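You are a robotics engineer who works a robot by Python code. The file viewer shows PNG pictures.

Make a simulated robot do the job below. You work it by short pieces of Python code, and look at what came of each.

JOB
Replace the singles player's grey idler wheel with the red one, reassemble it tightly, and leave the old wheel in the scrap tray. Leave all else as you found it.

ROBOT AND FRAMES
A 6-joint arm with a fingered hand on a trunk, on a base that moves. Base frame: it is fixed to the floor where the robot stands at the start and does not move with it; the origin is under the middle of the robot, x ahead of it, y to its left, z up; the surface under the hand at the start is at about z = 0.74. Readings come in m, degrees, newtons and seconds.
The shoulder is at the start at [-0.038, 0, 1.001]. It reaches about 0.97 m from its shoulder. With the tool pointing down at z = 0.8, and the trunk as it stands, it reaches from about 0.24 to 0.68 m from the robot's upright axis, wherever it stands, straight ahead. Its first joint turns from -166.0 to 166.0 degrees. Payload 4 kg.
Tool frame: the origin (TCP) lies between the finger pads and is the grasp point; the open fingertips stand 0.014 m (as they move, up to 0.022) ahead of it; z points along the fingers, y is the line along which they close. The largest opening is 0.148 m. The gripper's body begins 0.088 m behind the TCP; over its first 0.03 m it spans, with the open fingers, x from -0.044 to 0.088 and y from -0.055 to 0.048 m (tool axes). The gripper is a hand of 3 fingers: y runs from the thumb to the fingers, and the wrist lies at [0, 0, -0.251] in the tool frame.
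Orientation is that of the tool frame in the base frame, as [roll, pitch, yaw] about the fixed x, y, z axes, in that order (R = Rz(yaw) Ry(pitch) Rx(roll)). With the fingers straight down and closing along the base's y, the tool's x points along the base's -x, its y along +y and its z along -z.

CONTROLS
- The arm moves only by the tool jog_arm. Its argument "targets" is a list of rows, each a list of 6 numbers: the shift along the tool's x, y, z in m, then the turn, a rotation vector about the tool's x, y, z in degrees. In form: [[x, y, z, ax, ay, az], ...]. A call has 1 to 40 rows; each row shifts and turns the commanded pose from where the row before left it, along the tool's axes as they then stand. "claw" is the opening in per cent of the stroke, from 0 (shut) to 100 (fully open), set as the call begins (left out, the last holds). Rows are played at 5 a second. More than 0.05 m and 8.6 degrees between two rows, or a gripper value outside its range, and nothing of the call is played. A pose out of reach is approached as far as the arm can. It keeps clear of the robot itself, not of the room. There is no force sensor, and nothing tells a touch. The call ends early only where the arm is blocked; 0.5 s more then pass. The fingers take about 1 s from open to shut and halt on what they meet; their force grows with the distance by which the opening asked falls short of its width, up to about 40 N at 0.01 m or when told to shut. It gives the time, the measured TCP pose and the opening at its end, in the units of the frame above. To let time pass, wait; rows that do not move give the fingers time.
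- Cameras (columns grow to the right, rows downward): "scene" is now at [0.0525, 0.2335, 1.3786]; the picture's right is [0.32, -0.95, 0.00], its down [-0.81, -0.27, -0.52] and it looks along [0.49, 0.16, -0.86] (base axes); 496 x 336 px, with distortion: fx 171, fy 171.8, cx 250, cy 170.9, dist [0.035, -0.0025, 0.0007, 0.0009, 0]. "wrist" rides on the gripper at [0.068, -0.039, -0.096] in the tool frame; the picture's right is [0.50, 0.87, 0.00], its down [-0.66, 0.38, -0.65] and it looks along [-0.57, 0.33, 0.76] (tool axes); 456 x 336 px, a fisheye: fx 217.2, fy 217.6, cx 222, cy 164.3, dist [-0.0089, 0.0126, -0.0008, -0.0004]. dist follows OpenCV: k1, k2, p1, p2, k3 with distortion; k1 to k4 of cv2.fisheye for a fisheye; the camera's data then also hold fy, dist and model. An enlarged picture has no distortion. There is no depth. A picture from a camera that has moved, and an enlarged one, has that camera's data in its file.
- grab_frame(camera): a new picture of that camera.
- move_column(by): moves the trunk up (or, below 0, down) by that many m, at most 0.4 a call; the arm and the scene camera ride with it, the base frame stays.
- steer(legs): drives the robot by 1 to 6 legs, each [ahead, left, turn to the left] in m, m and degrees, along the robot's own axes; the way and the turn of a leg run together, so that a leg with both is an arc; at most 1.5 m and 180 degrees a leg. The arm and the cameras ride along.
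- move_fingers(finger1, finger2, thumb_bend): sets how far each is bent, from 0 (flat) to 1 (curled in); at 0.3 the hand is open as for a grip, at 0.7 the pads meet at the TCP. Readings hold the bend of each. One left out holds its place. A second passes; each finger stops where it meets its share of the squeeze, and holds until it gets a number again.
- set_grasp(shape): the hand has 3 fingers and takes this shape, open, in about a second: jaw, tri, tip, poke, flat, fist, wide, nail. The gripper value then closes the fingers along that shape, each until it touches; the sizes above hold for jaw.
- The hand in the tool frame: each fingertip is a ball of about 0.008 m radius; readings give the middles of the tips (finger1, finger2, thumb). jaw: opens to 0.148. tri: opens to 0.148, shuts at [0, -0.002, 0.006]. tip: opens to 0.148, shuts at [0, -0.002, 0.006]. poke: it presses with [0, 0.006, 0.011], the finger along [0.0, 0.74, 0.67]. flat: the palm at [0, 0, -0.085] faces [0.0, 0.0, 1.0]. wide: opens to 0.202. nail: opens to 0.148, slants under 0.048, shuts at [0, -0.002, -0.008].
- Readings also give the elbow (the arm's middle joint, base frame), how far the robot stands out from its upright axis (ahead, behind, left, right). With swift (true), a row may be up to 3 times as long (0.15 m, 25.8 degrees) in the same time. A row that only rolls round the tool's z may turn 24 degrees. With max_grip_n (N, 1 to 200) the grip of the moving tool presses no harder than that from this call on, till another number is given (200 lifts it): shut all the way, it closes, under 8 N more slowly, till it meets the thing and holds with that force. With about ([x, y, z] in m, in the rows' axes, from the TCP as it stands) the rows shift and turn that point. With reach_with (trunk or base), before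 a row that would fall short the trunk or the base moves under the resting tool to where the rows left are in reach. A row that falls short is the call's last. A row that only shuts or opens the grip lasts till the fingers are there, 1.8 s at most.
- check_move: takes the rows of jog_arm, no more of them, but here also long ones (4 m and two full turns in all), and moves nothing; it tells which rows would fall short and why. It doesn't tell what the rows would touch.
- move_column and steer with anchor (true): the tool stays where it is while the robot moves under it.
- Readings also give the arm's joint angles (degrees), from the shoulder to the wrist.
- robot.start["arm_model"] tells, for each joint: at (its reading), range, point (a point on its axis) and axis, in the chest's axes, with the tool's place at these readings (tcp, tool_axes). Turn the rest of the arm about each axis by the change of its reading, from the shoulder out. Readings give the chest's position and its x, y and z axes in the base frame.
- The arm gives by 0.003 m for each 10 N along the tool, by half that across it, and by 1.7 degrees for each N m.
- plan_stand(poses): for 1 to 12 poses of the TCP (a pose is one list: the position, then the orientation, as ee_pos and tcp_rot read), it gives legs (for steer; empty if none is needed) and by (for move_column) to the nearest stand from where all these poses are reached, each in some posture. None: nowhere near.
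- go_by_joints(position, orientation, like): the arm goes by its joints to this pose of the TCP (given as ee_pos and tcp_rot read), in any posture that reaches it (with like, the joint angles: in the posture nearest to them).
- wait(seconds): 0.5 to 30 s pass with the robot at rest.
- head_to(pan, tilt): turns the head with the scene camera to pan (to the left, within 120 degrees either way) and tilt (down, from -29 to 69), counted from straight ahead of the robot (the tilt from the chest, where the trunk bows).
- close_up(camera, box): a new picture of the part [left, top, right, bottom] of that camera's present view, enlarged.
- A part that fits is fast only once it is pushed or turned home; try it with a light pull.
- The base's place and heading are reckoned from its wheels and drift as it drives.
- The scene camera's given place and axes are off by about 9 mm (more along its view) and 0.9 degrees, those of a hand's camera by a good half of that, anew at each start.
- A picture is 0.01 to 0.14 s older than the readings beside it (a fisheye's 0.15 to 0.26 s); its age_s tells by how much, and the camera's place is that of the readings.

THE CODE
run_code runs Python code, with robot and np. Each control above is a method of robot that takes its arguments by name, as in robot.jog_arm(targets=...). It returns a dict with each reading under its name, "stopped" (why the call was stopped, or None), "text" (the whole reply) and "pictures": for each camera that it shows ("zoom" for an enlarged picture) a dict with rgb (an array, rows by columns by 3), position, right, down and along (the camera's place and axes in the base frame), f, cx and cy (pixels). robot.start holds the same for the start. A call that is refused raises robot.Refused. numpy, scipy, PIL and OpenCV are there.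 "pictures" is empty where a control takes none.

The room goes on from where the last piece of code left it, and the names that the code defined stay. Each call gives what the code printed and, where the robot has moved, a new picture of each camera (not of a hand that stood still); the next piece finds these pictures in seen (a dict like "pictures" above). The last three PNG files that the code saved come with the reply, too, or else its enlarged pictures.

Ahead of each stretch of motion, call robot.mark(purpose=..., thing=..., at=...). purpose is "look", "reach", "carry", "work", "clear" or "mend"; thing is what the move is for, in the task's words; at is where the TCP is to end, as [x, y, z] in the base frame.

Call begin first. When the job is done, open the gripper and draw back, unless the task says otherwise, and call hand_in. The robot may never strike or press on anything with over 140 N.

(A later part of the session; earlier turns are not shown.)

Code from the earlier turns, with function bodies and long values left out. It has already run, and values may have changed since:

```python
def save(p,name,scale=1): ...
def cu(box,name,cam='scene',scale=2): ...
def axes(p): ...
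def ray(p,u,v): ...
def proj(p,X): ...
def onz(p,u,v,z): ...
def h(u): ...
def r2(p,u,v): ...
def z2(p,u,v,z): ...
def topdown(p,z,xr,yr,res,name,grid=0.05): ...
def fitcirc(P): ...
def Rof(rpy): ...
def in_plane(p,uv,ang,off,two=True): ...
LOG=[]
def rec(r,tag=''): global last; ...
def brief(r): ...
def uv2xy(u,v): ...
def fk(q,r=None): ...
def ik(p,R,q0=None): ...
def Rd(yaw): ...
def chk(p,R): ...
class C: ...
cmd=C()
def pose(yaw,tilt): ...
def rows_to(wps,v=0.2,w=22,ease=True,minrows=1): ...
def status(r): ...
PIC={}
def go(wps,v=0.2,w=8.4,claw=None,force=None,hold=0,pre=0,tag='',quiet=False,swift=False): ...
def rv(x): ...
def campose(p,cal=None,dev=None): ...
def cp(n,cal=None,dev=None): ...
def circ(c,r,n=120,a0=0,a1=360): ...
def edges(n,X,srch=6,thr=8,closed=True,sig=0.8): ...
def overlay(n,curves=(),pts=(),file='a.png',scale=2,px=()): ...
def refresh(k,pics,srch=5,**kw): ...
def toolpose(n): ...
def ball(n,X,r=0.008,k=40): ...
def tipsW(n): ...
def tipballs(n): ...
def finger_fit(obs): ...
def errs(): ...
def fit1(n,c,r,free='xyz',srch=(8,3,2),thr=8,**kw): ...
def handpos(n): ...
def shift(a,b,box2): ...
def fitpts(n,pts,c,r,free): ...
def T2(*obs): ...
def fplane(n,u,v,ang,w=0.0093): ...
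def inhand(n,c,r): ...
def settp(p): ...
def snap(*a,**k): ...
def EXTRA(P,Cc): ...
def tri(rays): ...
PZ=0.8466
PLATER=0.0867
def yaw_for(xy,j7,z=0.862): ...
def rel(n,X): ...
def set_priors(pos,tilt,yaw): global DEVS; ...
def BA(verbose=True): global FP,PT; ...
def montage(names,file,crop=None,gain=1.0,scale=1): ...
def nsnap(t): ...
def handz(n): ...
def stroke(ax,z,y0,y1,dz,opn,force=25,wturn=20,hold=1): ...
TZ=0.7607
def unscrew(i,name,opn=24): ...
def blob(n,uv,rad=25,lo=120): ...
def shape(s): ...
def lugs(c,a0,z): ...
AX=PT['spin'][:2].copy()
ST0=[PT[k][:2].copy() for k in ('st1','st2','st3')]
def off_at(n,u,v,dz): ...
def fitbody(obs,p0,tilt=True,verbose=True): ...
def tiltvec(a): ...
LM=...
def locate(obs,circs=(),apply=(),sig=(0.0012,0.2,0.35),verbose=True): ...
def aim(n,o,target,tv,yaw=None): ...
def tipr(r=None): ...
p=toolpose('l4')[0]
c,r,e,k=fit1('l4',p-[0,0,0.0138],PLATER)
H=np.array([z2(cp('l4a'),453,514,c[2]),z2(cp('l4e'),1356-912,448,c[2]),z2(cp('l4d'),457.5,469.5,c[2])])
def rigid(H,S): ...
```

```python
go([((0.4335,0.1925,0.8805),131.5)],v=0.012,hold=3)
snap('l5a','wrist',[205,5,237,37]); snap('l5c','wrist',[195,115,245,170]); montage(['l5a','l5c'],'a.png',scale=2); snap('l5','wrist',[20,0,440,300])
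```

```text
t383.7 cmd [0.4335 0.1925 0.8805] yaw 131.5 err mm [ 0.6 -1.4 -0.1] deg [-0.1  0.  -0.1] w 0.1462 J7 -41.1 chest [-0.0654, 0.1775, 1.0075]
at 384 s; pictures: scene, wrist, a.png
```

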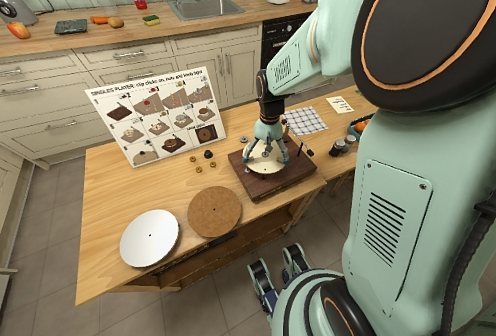

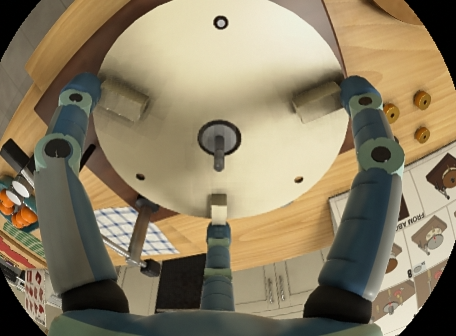

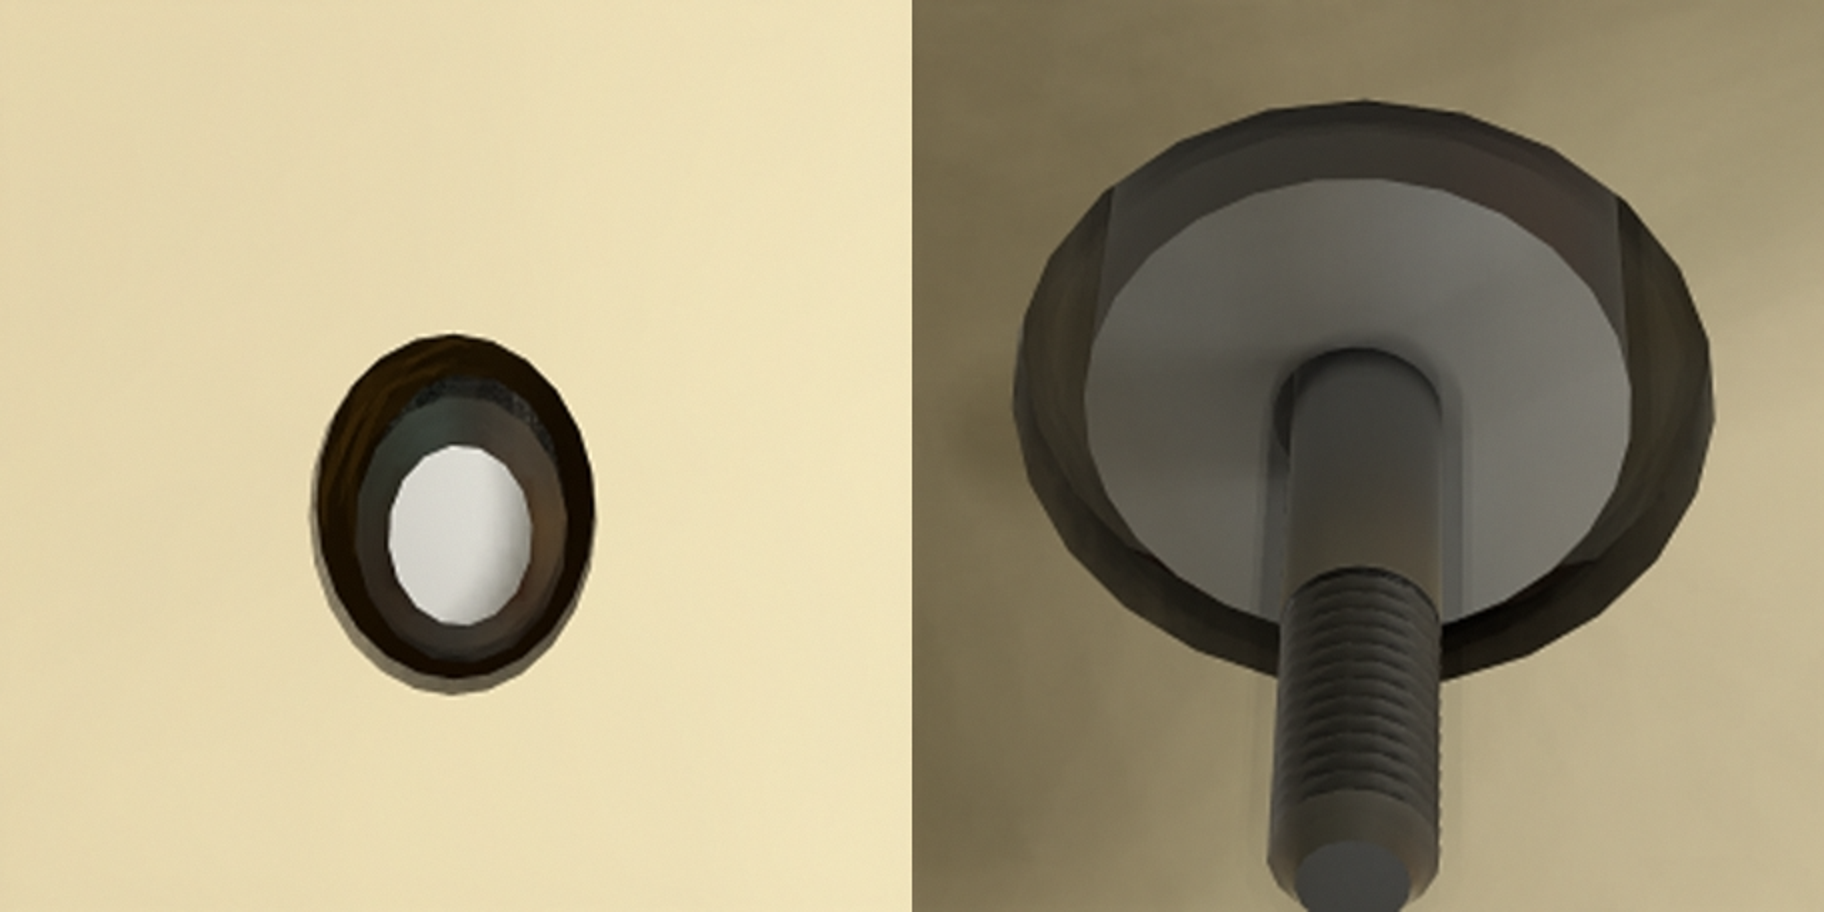

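```python
dv=locate([('l5a',LM['st1'],460,535),('l5c',LM['spin'],1353-912,886)],apply=['l5'])
p=toolpose('l5')[0]; c,r,e,k=fit1('l5',p-[0,0,0.0138],PLATER); print('TCP',p,'plate',c,e, 'hole',z2(cp('l5a'),453,514,c[2]))
d=np.clip((np.array(AX)-c[:2]+np.array(ST0[0])-z2(cp('l5a'),453,514,c[2])[:2])/2,-0.001,0.001); print(d)
xy=cmd.p[:2]+d*0.7
go([((*xy,0.878),131.5),((*xy,0.868),131.5)],v=[0.008,0.015],hold=2)
snap('l6','wrist',[20,0,440,300]); snap('l6m','wrist',[85,0,355,240],'l6m.png'); print(inhand('l6',toolpose('l6')[0]-[0,0,0.0135],PLATER))
```

```text
dev mm [-0.32 -0.33 -1.47] deg [ 0.02 -0.03 -0.2 ] res 0.2
TCP [0.4337 0.1906 0.8786] plate [0.4334 0.1902 0.8648] 0.07 hole [0.3664 0.2126 0.8648]
[ 0.0008 -0.    ]
t385.4 cmd [0.4341 0.1925 0.868 ] yaw 131.5 err mm [ 1.9 -1.8  1.1] deg [-0.1  0.  -0.1] w 0.1461 J7 -41.1 chest [-0.0655, 0.1775, 1.0075]
(array([ -0.1,  -0.2, -13.8]), 0.08, 107)
at 385 s; pictures: scene, wrist, l6m.png
```

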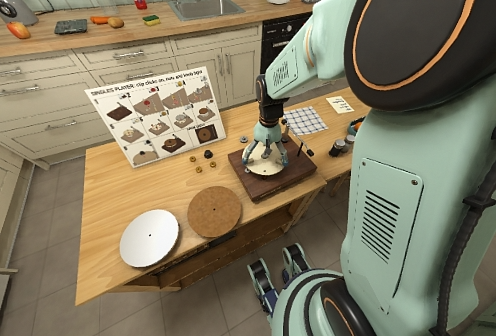

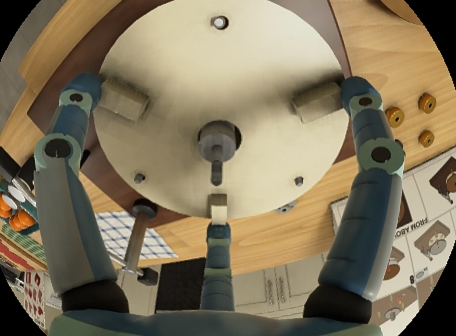

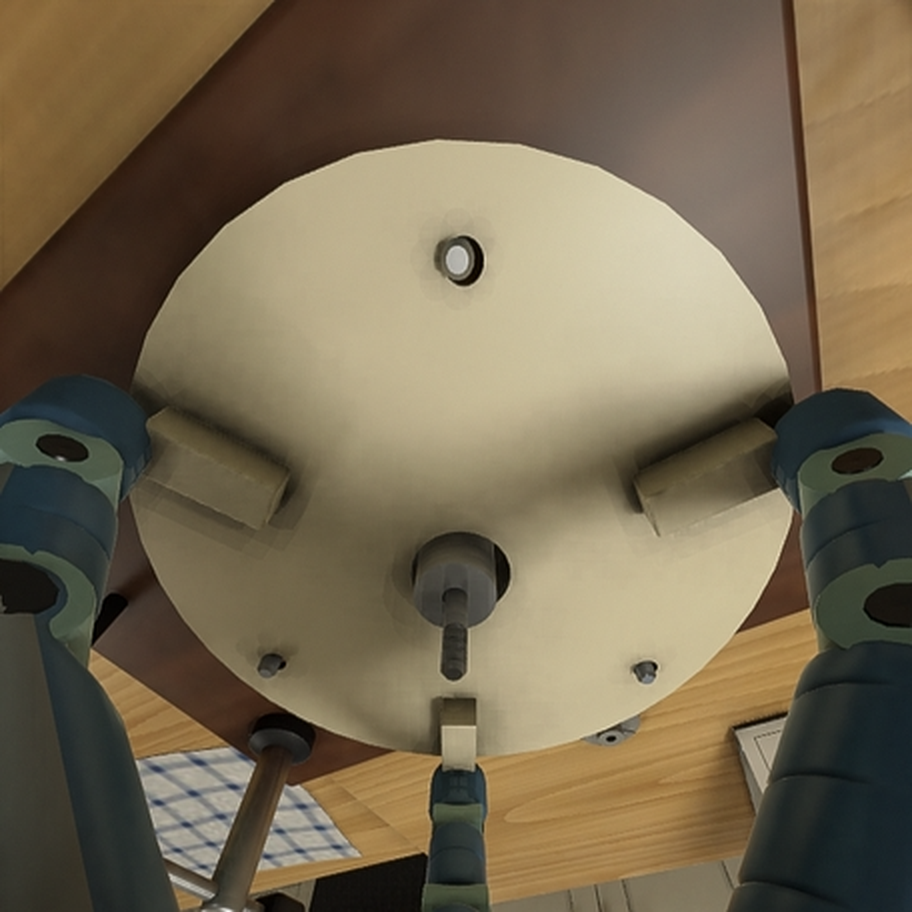

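```python
go([((0.4333,0.1917,0.8592),131.5)],v=0.012,hold=2)
snap('l7','wrist',[20,0,440,300]); snap('l7m','wrist',[85,0,355,240],'l7m.png'); snap('l7s','scene',[235,135,295,185]); print(inhand('l7',toolpose('l7')[0]-[0,0,0.0135],PLATER))
overlay('l7s',curves=[circ([*AX,PZ],PLATER,n=200)],file='a.png')
```

```text
t386.8 cmd [0.4333 0.1917 0.8592] yaw 131.5 err mm [ 1.2 -2.1  2.6] deg [-0.1  0.1 -0.1] w 0.1461 J7 -41.1 chest [-0.0656, 0.1774, 1.0075]
(array([ -0.1,  -0.2, -13.6]), 0.08, 107)
at 387 s; pictures: scene, wrist, l7m.png, a.png
```

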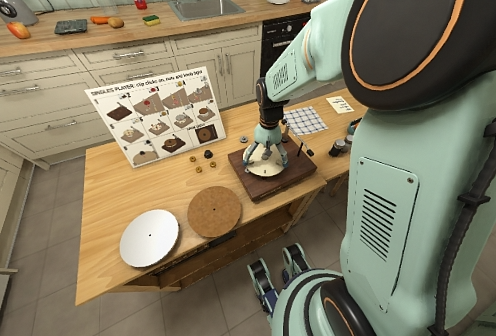

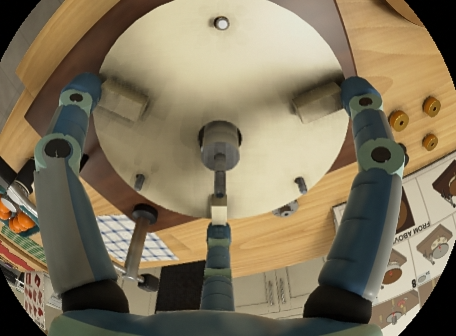

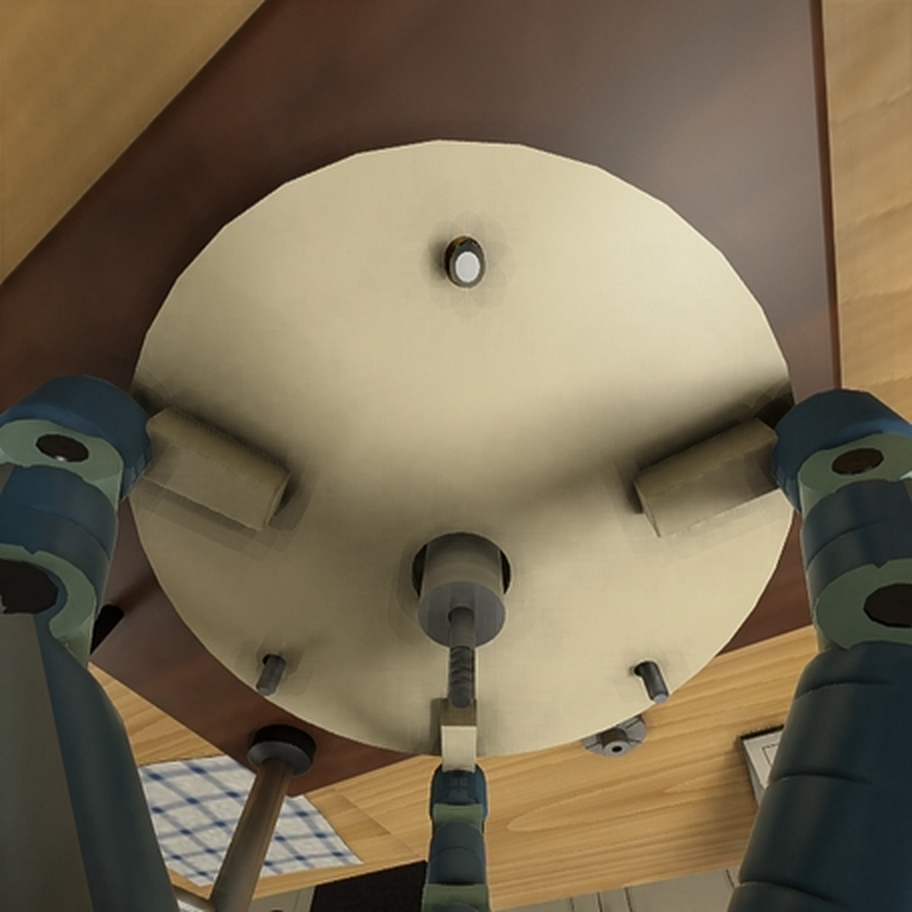

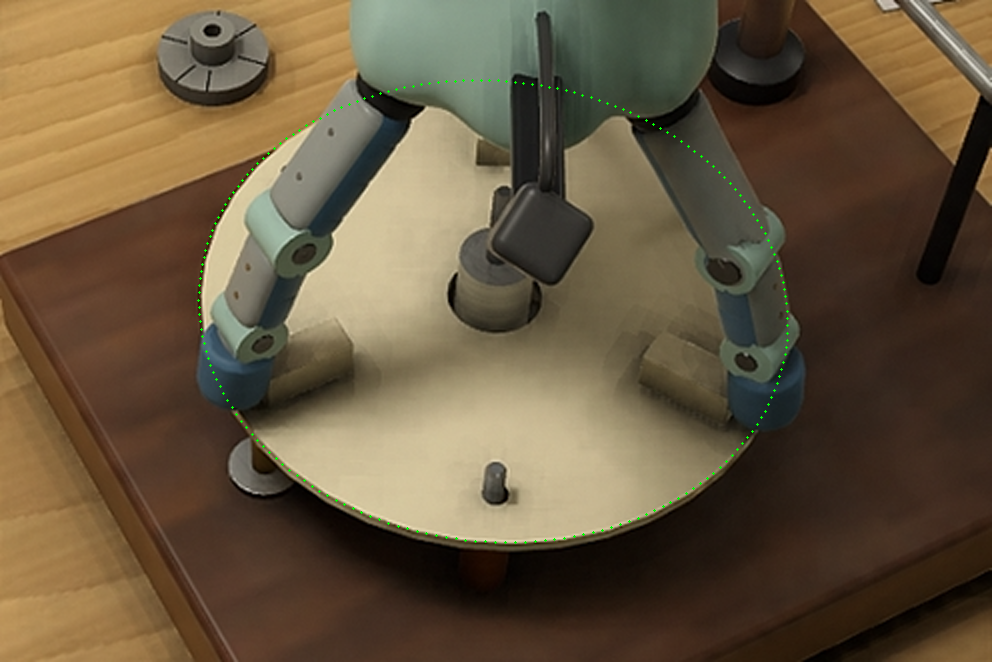

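```python
robot.mark(purpose='clear',thing='plate',at=[0.4333,0.1917,0.915])
go([((0.4333,0.1917,0.875),131.5),((0.4333,0.1917,0.918),131.5)],v=[0.06,0.15],claw=88,pre=3,quiet=True)
for i,(tag,r) in enumerate(LOG):
    if 100<r['time']<250 and 'cmd' in r:
        print(i,tag,r['time'],r['ee_pos'],'cmd',r['cmd'][0],round(r['cmd'][2],1),r['gripper_width'],'J7',r['joint angles'][6])
print([k for k in PIC if k[0] in 'abc'])
snap('m0s','scene',[180,140,230,185],'m0s.png'); snap('m0p','scene',[235,135,295,185],'m0p.png')
```

```text
47  102.3 [0.2723, 0.6288, 0.8065] cmd [0.2715 0.629  0.805 ] 240.0 0.1613 J7 -84.9
48  103.8 [0.2732, 0.629, 0.7897] cmd [0.2715 0.629  0.7845] 240.0 0.1614 J7 -85.8
49  105.1 [0.2723, 0.6296, 0.7852] cmd [0.2715 0.629  0.7845] 240.0 0.1947 J7 -85.1
50  105.9 [0.2725, 0.6294, 0.8314] cmd [0.2715 0.629  0.83  ] 240.0 0.1957 J7 -85.8
51  108.7 [0.3978, 0.2404, 0.941] cmd [0.4  0.24 0.94] 140.0 0.1411 J7 -41.5
52 tri 109.6 [0.3979, 0.2408, 0.9412] cmd [0.4  0.24 0.94] 140.0 0.1468 J7 -41.4
53  112.8 [0.3674, 0.2121, 0.8846] cmd [0.3669 0.2125 0.885 ] -70.8 0.0382 J7 165.3
54  113.6 [0.3688, 0.2119, 0.8611] cmd [0.3672 0.2124 0.8612] -70.8 0.0382 J7 165.2
55  115.1 [0.3676, 0.2119, 0.8604] cmd [0.3672 0.2124 0.8612] -70.8 0.0213 J7 165.1
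56  116.7 [0.3671, 0.2133, 0.8611] cmd [0.3672 0.2124 0.8615] -22.8 0.0213 J7 117.6
57  120.3 [0.3691, 0.2123, 0.8616] cmd [0.3672 0.2124 0.863 ] 259.2 0.0208 J7 -165.1
58  124.8 [0.3689, 0.2108, 0.8612] cmd [0.3672 0.2124 0.8612] -70.8 0.0373 J7 165.2
59  126.3 [0.3678, 0.2112, 0.862] cmd [0.3672 0.2124 0.8612] -70.8 0.0231 J7 165.0
60  130.7 [0.3673, 0.2119, 0.8631] cmd [0.3672 0.2124 0.8642] 259.2 0.0213 J7 -165.1
61  135.2 [0.3674, 0.2134, 0.8625] cmd [0.3672 0.2124 0.8615] -70.8 0.0375 J7 165.2
62  136.5 [0.3665, 0.2131, 0.8636] cmd [0.3672 0.2124 0.8615] -70.8 0.0231 J7 165.2
63  140.7 [0.3675, 0.2132, 0.8633] cmd [0.3672 0.2124 0.865 ] 259.2 0.0228 J7 -164.9
64  145.2 [0.368, 0.2132, 0.8635] cmd [0.3672 0.2124 0.862 ] -70.8 0.0363 J7 165.3
65  146.6 [0.3682, 0.2131, 0.8631] cmd [0.3672 0.2124 0.862 ] -70.8 0.0223 J7 165.1
66  150.6 [0.3666, 0.2121, 0.8676] cmd [0.3672 0.2124 0.866 ] 259.2 0.0227 J7 -164.8
67  151.3 [0.366, 0.2117, 0.8809] cmd [0.3672 0.2124 0.88  ] 259.2 0.0227 J7 -164.8
68  154.0 [0.5174, 0.3919, 0.799] cmd [0.515 0.395 0.8  ] 99.0 0.0228 J7 14.8
69  155.1 [0.5156, 0.3937, 0.7755] cmd [0.515  0.395  0.7745] 99.0 0.0224 J7 14.8
70  156.4 [0.5156, 0.3937, 0.7756] cmd [0.515  0.395  0.7745] 99.0 0.0393 J7 14.8
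71  157.4 [0.5169, 0.3941, 0.8224] cmd [0.515 0.395 0.82 ] 99.0 0.0393 J7 14.8
72  159.9 [0.4859, 0.2374, 0.886] cmd [0.4869 0.2372 0.885 ] -68.7 0.0393 J7 165.5
73  161.0 [0.4869, 0.2357, 0.8629] cmd [0.4869 0.2372 0.8612] -68.7 0.0393 J7 165.4
74  163.0 [0.487, 0.2357, 0.8625] cmd [0.4869 0.2372 0.8612] -68.7 0.0225 J7 165.4
75  167.5 [0.4879, 0.2363, 0.8625] cmd [0.4869 0.2372 0.8625] 261.3 0.0223 J7 -165.2
76  172.5 [0.4877, 0.2359, 0.8623] cmd [0.4869 0.2372 0.8612] -68.7 0.0351 J7 164.4
77  173.6 [0.4877, 0.2358, 0.8618] cmd [0.4869 0.2372 0.8612] -68.7 0.0212 J7 164.3
78  177.5 [0.4878, 0.2346, 0.8631] cmd [0.4869 0.2372 0.8627] 261.3 0.0202 J7 -165.1
79  182.0 [0.4877, 0.2354, 0.862] cmd [0.4869 0.2372 0.8615] -68.7 0.0356 J7 164.9
80  183.0 [0.4877, 0.2353, 0.8619] cmd [0.4869 0.2372 0.8615] -68.7 0.0211 J7 164.7
81  187.1 [0.4865, 0.2366, 0.8639] cmd [0.4869 0.2372 0.863 ] 261.3 0.0215 J7 -165.0
82  191.6 [0.4891, 0.235, 0.8632] cmd [0.4869 0.2372 0.862 ] -68.7 0.0361 J7 165.0
83  192.8 [0.489, 0.2353, 0.8627] cmd [0.4869 0.2372 0.862 ] -68.7 0.0194 J7 164.8
84  195.1 [0.4871, 0.2362, 0.8654] cmd [0.4869 0.2372 0.866 ] 96.3 0.0192 J7 -0.5
85  198.6 [0.5673, 0.4737, 0.776] cmd [0.567  0.475  0.7745] 99.0 0.0199 J7 19.1
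86  200.1 [0.5673, 0.4735, 0.7758] cmd [0.567  0.475  0.7745] 99.0 0.0395 J7 19.1
87  200.9 [0.5669, 0.4727, 0.8147] cmd [0.567 0.475 0.815] 99.0 0.0389 J7 18.9
88  203.9 [0.4487, 0.1219, 0.8859] cmd [0.4483 0.1209 0.885 ] -85.0 0.0352 J7 165.5
90  205.3 [0.4497, 0.1206, 0.8635] cmd [0.4471 0.1209 0.8612] -85.0 0.0352 J7 165.0
91  206.4 [0.4495, 0.1206, 0.8638] cmd [0.4471 0.1209 0.8612] -85.0 0.0222 J7 165.0
92  211.0 [0.4476, 0.1193, 0.8621] cmd [0.4471 0.1209 0.8625] 245.0 0.0218 J7 -165.2
93  215.5 [0.4455, 0.1205, 0.8614] cmd [0.4471 0.1209 0.8612] -85.0 0.0329 J7 164.8
94  216.7 [0.4468, 0.1183, 0.8625] cmd [0.4471 0.1209 0.8612] -85.0 0.0194 J7 164.6
95  220.6 [0.447, 0.1203, 0.8629] cmd [0.4471 0.1209 0.8627] 245.0 0.0194 J7 -165.3
96  225.1 [0.4474, 0.1199, 0.8622] cmd [0.4471 0.1209 0.8615] -85.0 0.0332 J7 165.1
97  226.0 [0.4475, 0.1199, 0.8623] cmd [0.4471 0.1209 0.8615] -85.0 0.0201 J7 164.9
98  230.6 [0.4469, 0.1213, 0.8637] cmd [0.4471 0.1209 0.863 ] 245.0 0.0188 J7 -165.0
99  235.2 [0.4465, 0.12, 0.8636] cmd [0.4471 0.1209 0.862 ] -85.0 0.0327 J7 164.9
100  236.7 [0.4454, 0.1191, 0.8622] cmd [0.4471 0.1209 0.862 ] -85.0 0.022 J7 164.9
101  239.1 [0.4487, 0.1215, 0.8663] cmd [0.4471 0.1209 0.866 ] 80.0 0.0208 J7 -0.6
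102  242.7 [0.5057, 0.4567, 0.7762] cmd [0.505  0.458  0.7745] 99.0 0.022 J7 21.7
103  244.1 [0.5055, 0.4566, 0.7757] cmd [0.505  0.458  0.7745] 99.0 0.0391 J7 21.7
104  244.9 [0.5053, 0.4581, 0.8151] cmd [0.505 0.458 0.815] 99.0 0.0392 J7 21.6
105  247.2 [0.4353, 0.1888, 0.9153] cmd [0.4341 0.1903 0.915 ] 131.5 0.1481 J7 -41.3
106 wide 248.1 [0.4353, 0.1892, 0.9153] cmd [0.4341 0.1903 0.915 ] 131.5 0.202 J7 -40.9
107  249.1 [0.4358, 0.1893, 0.8845] cmd [0.4341 0.1903 0.885 ] 131.5 0.184 J7 -41.0
['a0', 'a0z', 'a0s', 'a1z', 'a1', 'a1s', 'a2z', 'a2s', 'a3z', 'a3', 'a3s', 'a4z', 'a4', 'a4s', 'a5z', 'a5', 'a5s', 'a6z', 'a6', 'a6s', 'a7z', 'a7s', 'a8z', 'a9z', 'a9s', 'b0z', 'b0', 'b0s', 'b4s', 'b4', 'b8z', 'b9z', 'c0z', 'c0', 'c0s', 'c1z', 'c1', 'c1s', 'c8z', 'c9z']
at 390 s; pictures: scene, wrist, m0s.png, m0p.png
```

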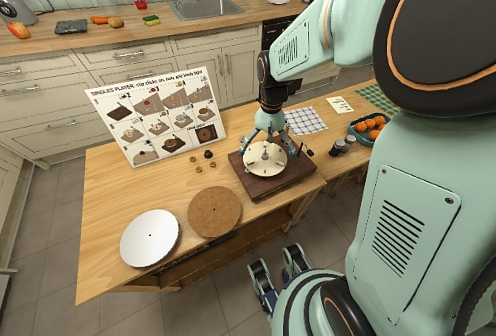

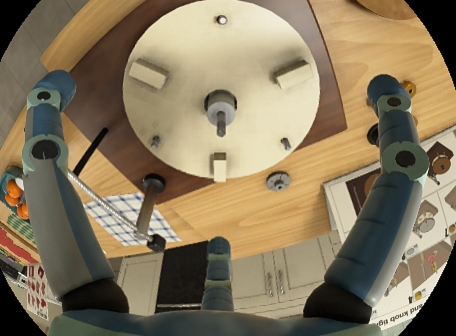

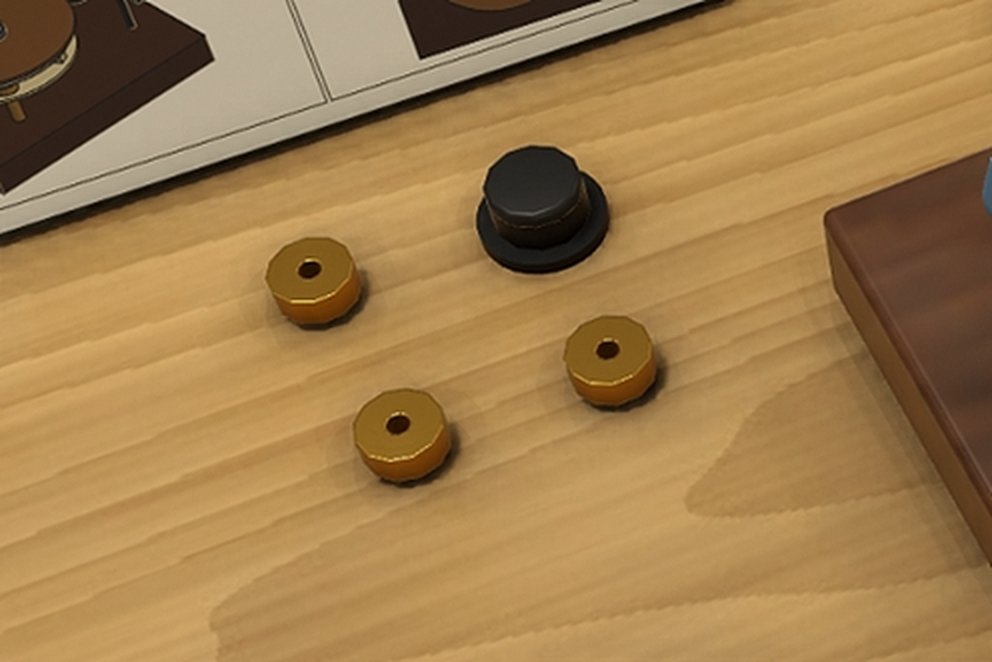

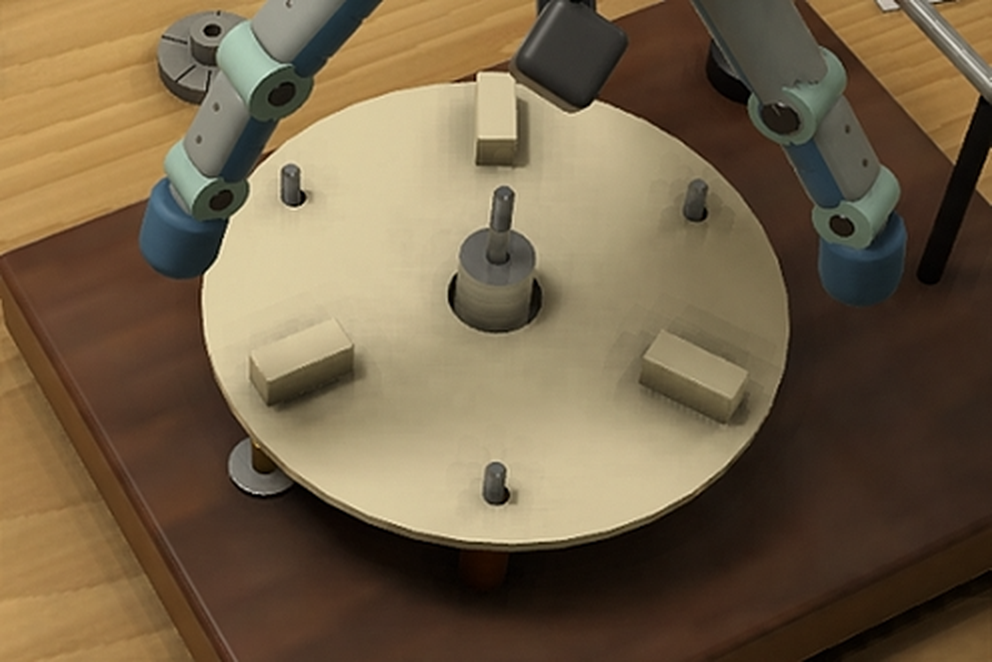

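```python
for k in ['a0z','a1z','a2z','a3z','a4z','a5z','a6z','a7z','a8z','a9z','b0z','c0z','c1z']: print(k,PIC[k]['cmd'][0],PIC[k]['ee'][0],PIC[k]['f'])
montage(['a1z','a2z','a3z','a4z'],'a.png',gain=1.4,scale=1.0); montage(['a5z','a6z','a7z','a8z'],'b.png',gain=1.4,scale=1.0)
q=cp('m0s'); NPm=[z2(q,*a,TZ+0.011) for a in [(607.5,348.5),(398,423.5),(310,269)]]; print(NPm)
print(fitpts('m0s',[(353,430),(362,402),(385,390),(410,389),(432,400),(445,425),(438,448),(415,460),(390,461),(366,452)],NPm[1],0.0135,'xyr'))
```

```text
a0z [0.3669 0.2125 0.885 ] [0.3674 0.2121 0.8846] 1329.0
a1z [0.3672 0.2124 0.8612] [0.3676 0.2119 0.8604] 1055.8
a2z [0.3672 0.2124 0.8615] [0.3671 0.2133 0.8611] 1055.8
a3z [0.3672 0.2124 0.863 ] [0.3691 0.2123 0.8616] 1055.8
a4z [0.3672 0.2124 0.8642] [0.3673 0.2119 0.8631] 1055.8
a5z [0.3672 0.2124 0.865 ] [0.3675 0.2132 0.8633] 1055.8
a6z [0.3672 0.2124 0.866 ] [0.3666 0.2121 0.8676] 1055.8
a7z [0.3672 0.2124 0.88  ] [0.366  0.2117 0.8809] 1055.8
a8z [0.515  0.395  0.7745] [0.5156 0.3937 0.7755] 1055.8
a9z [0.515  0.395  0.7745] [0.5156 0.3937 0.7756] 1055.8
b0z [0.4869 0.2372 0.885 ] [0.4859 0.2374 0.886 ] 1329.0
c0z [0.4483 0.1209 0.885 ] [0.4487 0.1219 0.8859] 1329.0
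c1z [0.4483 0.1209 0.885 ] [0.449 0.122 0.886] 1329.0
[array([0.5171, 0.3957, 0.7717]), array([0.5066, 0.4583, 0.7717]), array([0.5711, 0.4775, 0.7717])]
(array([0.506 , 0.458 , 0.7717, 0.0134]), array([-0.19,  1.3 ,  0.56, -0.5 , -1.35, -0.1 ,  1.52,  0.52, -0.77, -1.  ]))
at 390 s; pictures: a.png, b.png
```

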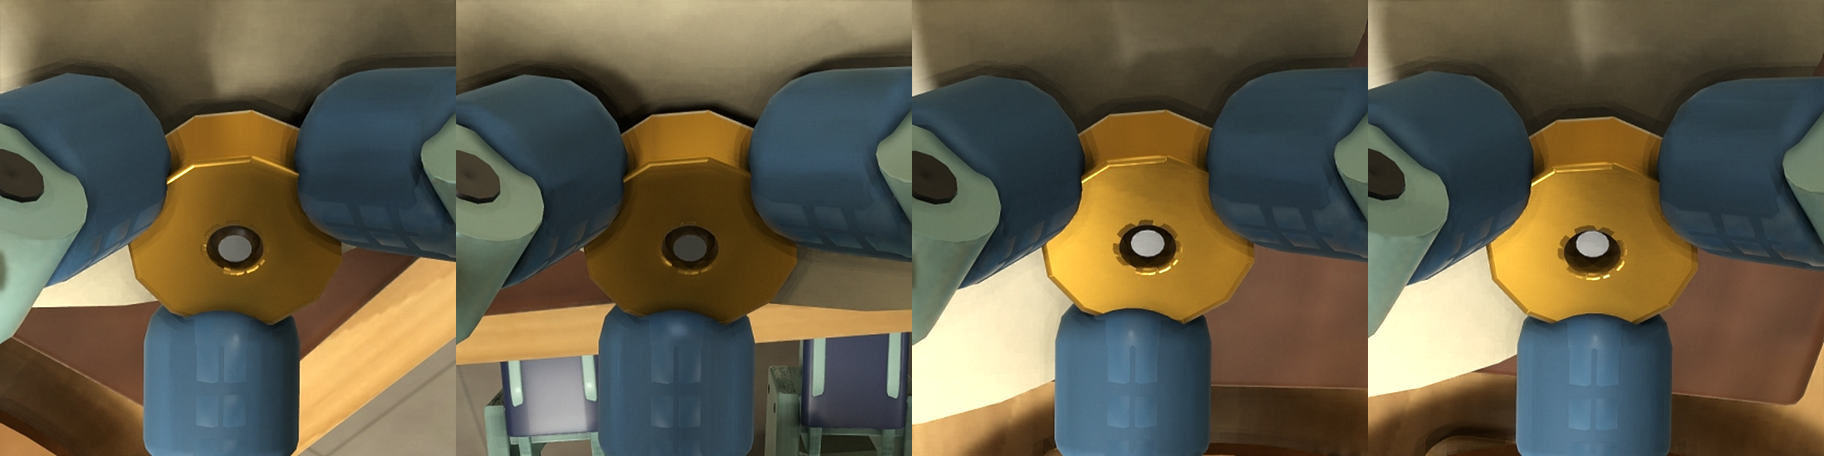

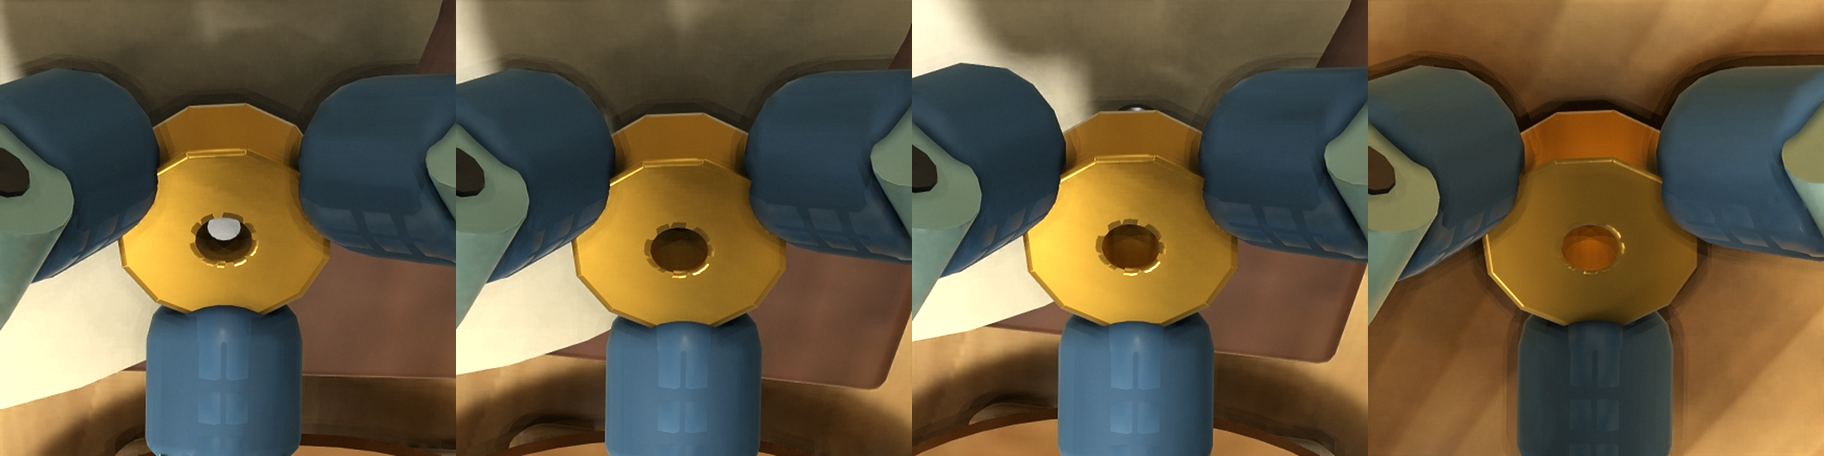

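```python
robot.mark(purpose='reach',thing='first nut',at=[0.516,0.395,0.7745])
shape('tri')
go([((0.47,0.29,0.915),170),((0.5145,0.3955,0.84),219),((0.5145,0.3955,0.803),219),((0.5145,0.3955,0.793),219)],v=[0.2,0.2,0.1,0.035],claw=25,hold=3)
snap('m1z','wrist',[170,85,270,185],'m1z.png')
```

```text
t394.3 cmd [0.5145 0.3955 0.793 ] yaw 219.0 err mm [ 0.5 -3.3  0.8] deg [-0.  -0.  -0.1] w 0.0365 J7 -105.0 chest [-0.0655, 0.1775, 1.0075]
at 394 s; pictures: scene, wrist, m1z.png
```

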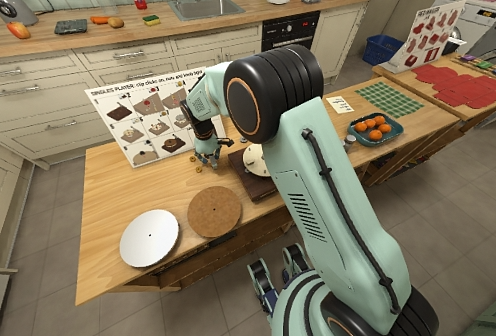

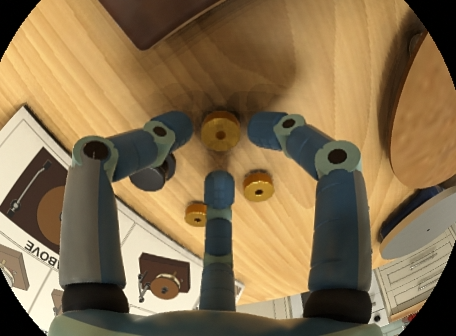

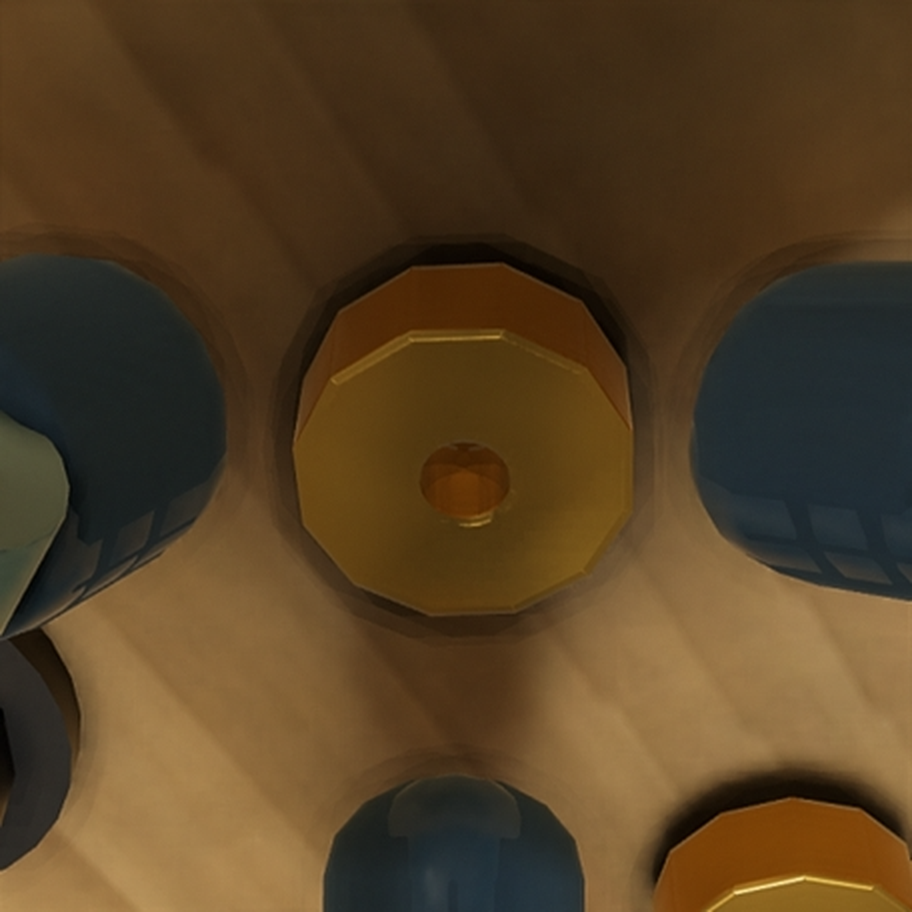

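```python
p=toolpose('m1z')[0]; print(p)
tc=[(293,455),(330,380),(409,331),(505,330),(587,368),(634,443),(630,518),(592,575),(515,612),(428,614),(352,583),(304,527)]
bc=[(338,312),(411,264),(503,263),(580,300),(627,372),(301,385)]
for z in (0.7717,0.7727): print(fitpts('m1z',tc,[p[0],p[1],z],0.014,'xyr'))
print(fitpts('m1z',bc,[p[0],p[1],TZ+0.0005],0.014,'xyr'))
print(z2(cp('m1z'),465,481,0.7727))
```

```text
[0.5153 0.3922 0.7925]
(array([0.5154, 0.394 , 0.7717, 0.0134]), array([-0.05, -0.07,  0.13, -0.05,  0.02, -0.08, -0.02,  0.16, -0.06, -0.08,  0.05,  0.05]))
(array([0.5152, 0.3934, 0.7727, 0.0133]), array([-0.05, -0.07,  0.13, -0.05,  0.02, -0.08, -0.02,  0.15, -0.06, -0.08,  0.05,  0.05]))
(array([0.5155, 0.3941, 0.7612, 0.0135]), array([-0.12,  0.16, -0.05, -0.04,  0.03,  0.03]))
[0.5152 0.3934 0.7727]
at 394 s; pictures: none, as the robot has not moved
```

```python
go([((0.5143,0.3965,0.782),219),((0.5143,0.3965,0.7742),219)],v=[0.04,0.025],hold=1)
go([],claw=0,force=12,hold=2)
print(last['fingertips'], np.linalg.norm(np.array(last['fingertips'])[:,:2],axis=1))
snap('m2z','wrist',[175,105,265,195],'m2z.png')
```

```text
t395.4 cmd [0.5143 0.3965 0.7742] yaw 219.0 err mm [ 1.3 -0.8  1.3] deg [-0.  -0.  -0.1] w 0.0365 J7 -104.9 chest [-0.0657, 0.1774, 1.0076]
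t396.7 cmd [0.5143 0.3965 0.7742] yaw 219.0 err mm [ 1.4 -2.2  0. ] deg [ 0.   0.1 -0.1] w 0.0222 J7 -104.9 chest [-0.0656, 0.1774, 1.0075]
[[0.0158, 0.009, 0.0056], [-0.0152, 0.0083, 0.005], [-0.0002, -0.0175, 0.0046]] [0.0182 0.0173 0.0175]
at 397 s; pictures: scene, wrist, m2z.png
```

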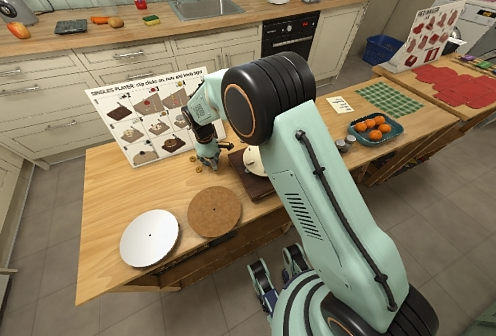

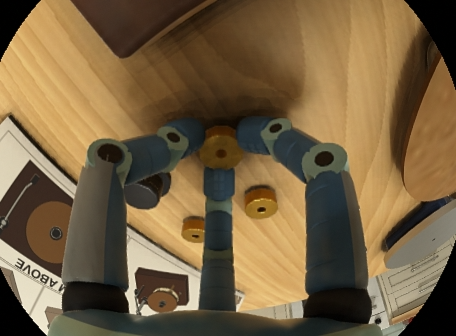

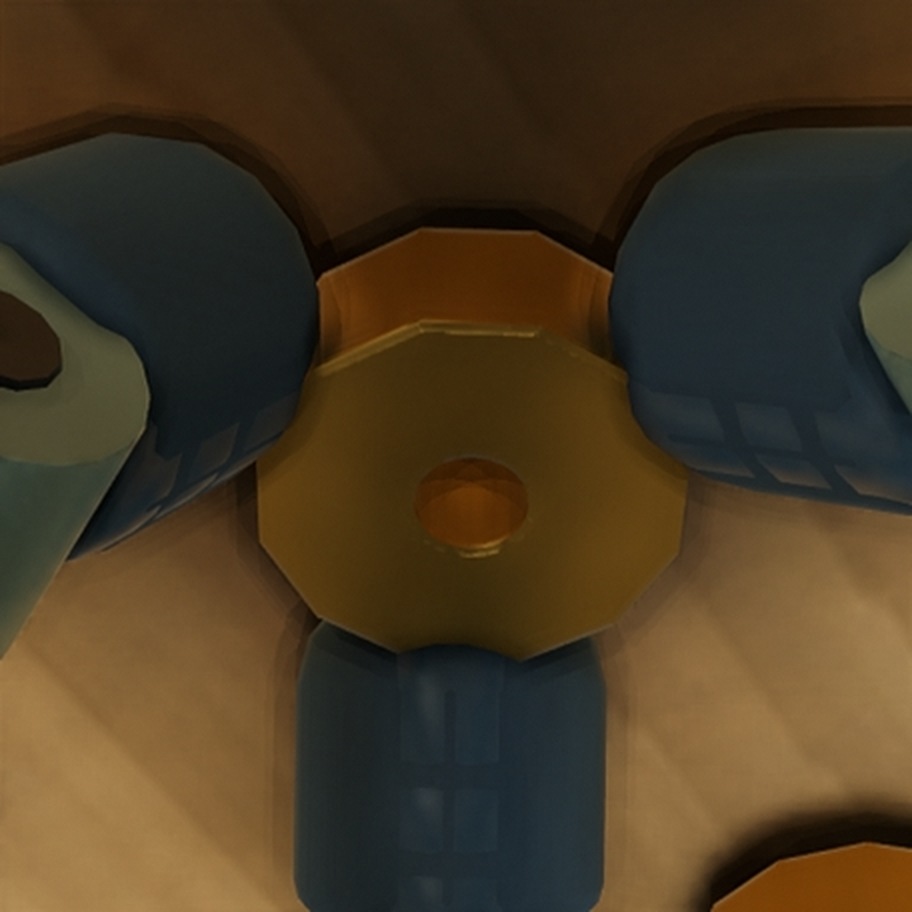

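```python
robot.mark(purpose='carry',thing='first nut',at=[*ST0[0],0.864])
go([((0.5143,0.3965,0.79),219),((0.50,0.38,0.87),226),((0.44,0.315,0.897),243),((0.3665,0.2138,0.897),259.2),((0.3665,0.2138,0.886),259.2)],v=[0.06,0.17,0.2,0.17,0.028],hold=3)
snap('m3z','wrist',[175,90,265,180],'m3z.png'); snap('m3','wrist',[20,0,440,300]); snap('m3s','scene',[252,158,280,186],'m3s.png'); snap('m3l','wrist',[60,0,260,170],'m3l.png')
```

```text
t400.3 cmd [0.3665 0.2138 0.886 ] yaw 259.2 err mm [ 1.4 -1.2  0. ] deg [ 0.   0.2 -0.1] w 0.0219 J7 -164.8 chest [-0.0655, 0.1774, 1.0075]
at 400 s; pictures: scene, wrist, m3z.png, m3s.png, m3l.png
```

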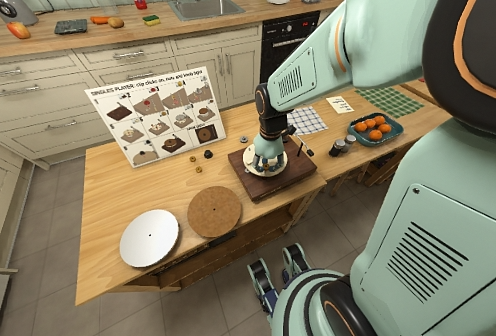

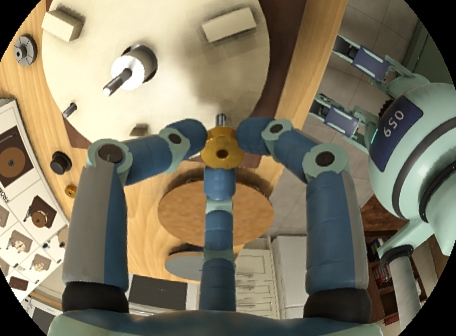

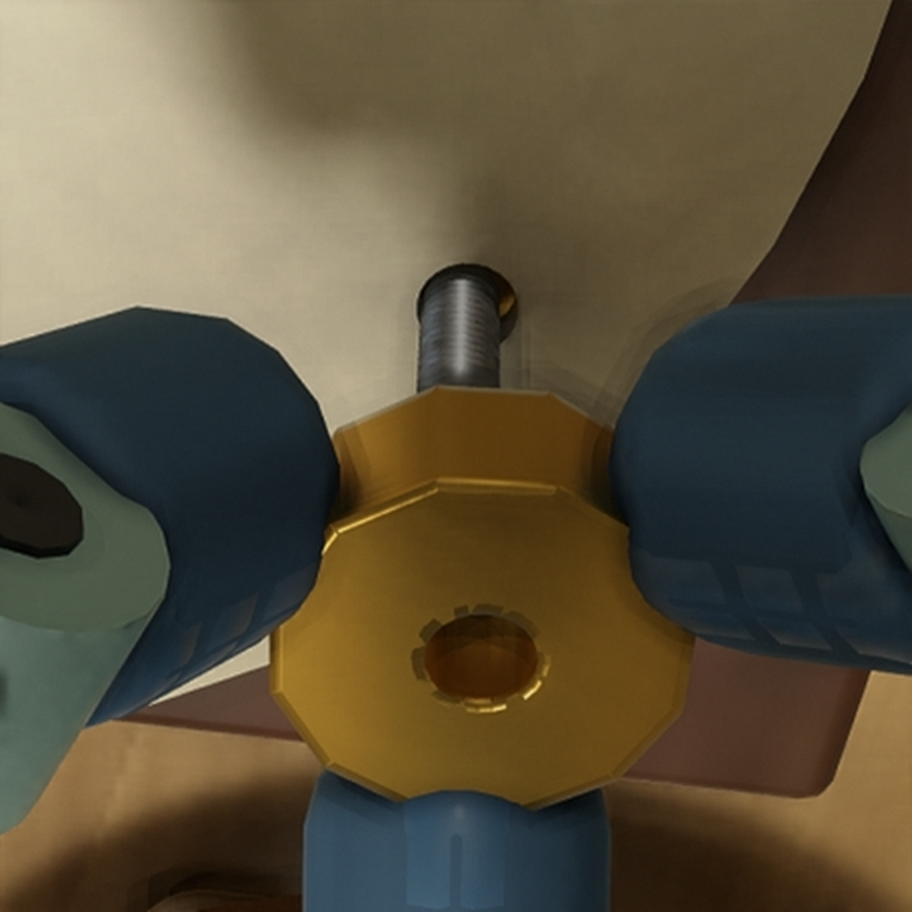

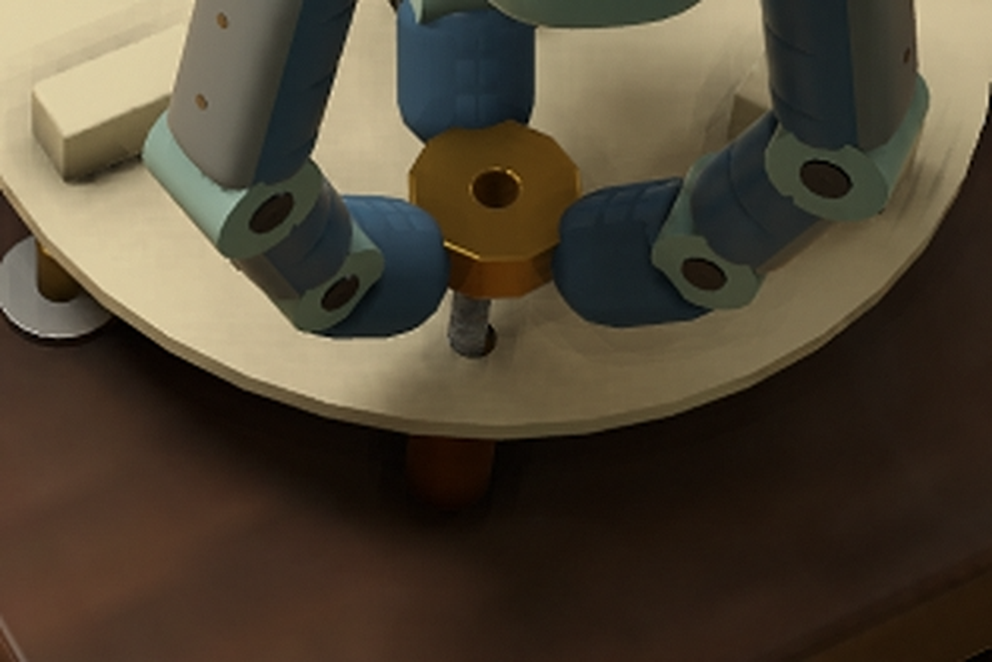

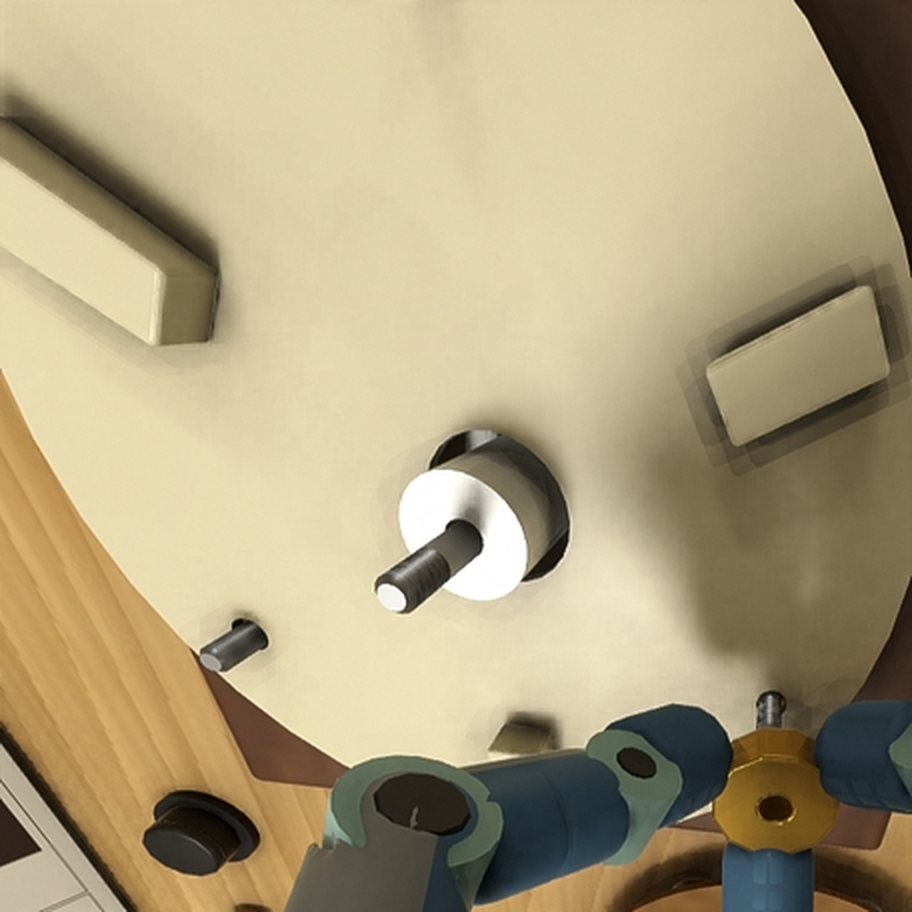

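```python
def lat(n,u,v,xy):
    """signed horizontal distance (mm) of vertical line xy from the vertical plane through pixel ray; and plane normal"""
    o,d=r2(cp(n),u,v); nn=np.array([-d[1],d[0]]); nn/=np.linalg.norm(nn); return nn, nn@o[:2]
def vline(*obs):
    A=[];b=[]
    for n,u,v in obs:
        nn,k=lat(n,u,v,None); A.append(nn); b.append(k)
    return np.linalg.lstsq(np.array(A),np.array(b),rcond=None)[0]
dv=locate([('m3l',LM['spin'],392,597),('m3l',LM['st2'],210.5,661.5),('m3z',np.r_[ST0[0],PZ],460.5,310)],apply=['m3'])
print('stud',vline(('m3z',459,380),('m3s',472,305)),ST0[0])
print('nut top',T2(('m3z',481,657),('m3s',496,188)))
p=toolpose('m3z')[0]; print('TCP',p)
tc=[(328,527),(436,479),(556,485),(694,637),(686,708),(623,776),(530,811),(400,802),(317,761),(270,693),(273,620)]
bc=[(336,428),(440,387),(550,393),(612,430)]
o,a=fitbody([('m3z',0.0134,0.0,bc),('m3z',0.0134,0.0112,tc)],p-[0,0,0.013]); print(o,a)
o,a=fitbody([('m3z',0.0134,0.0,bc),('m3z',0.0134,0.0112,tc)],p-[0,0,0.013],tilt=False); print(o,a)
```

```text
dev mm [-0.92  0.65  0.04] deg [ 0.13  0.08 -0.61] res 0.5
stud [0.3673 0.2122] [0.3672 0.2125]
nut top (array([0.3656, 0.2118, 0.8882]), array([0.14, 0.14]))
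TCP [0.3669 0.2132 0.886 ]
rms mm 0.211 max 0.45 origin rel [ -2.6   3.1 -14.1] tilt deg [-0.5 -2.3]
[0.3644 0.2163 0.8719] [-0.0084 -0.0404  0.9992]
rms mm 0.246 max 0.54 origin rel [ -2.5   2.3 -13.4] tilt deg [0. 0.]
[0.3645 0.2155 0.8725] [0. 0. 1.]
at 400 s; pictures: none, as the robot has not moved
```

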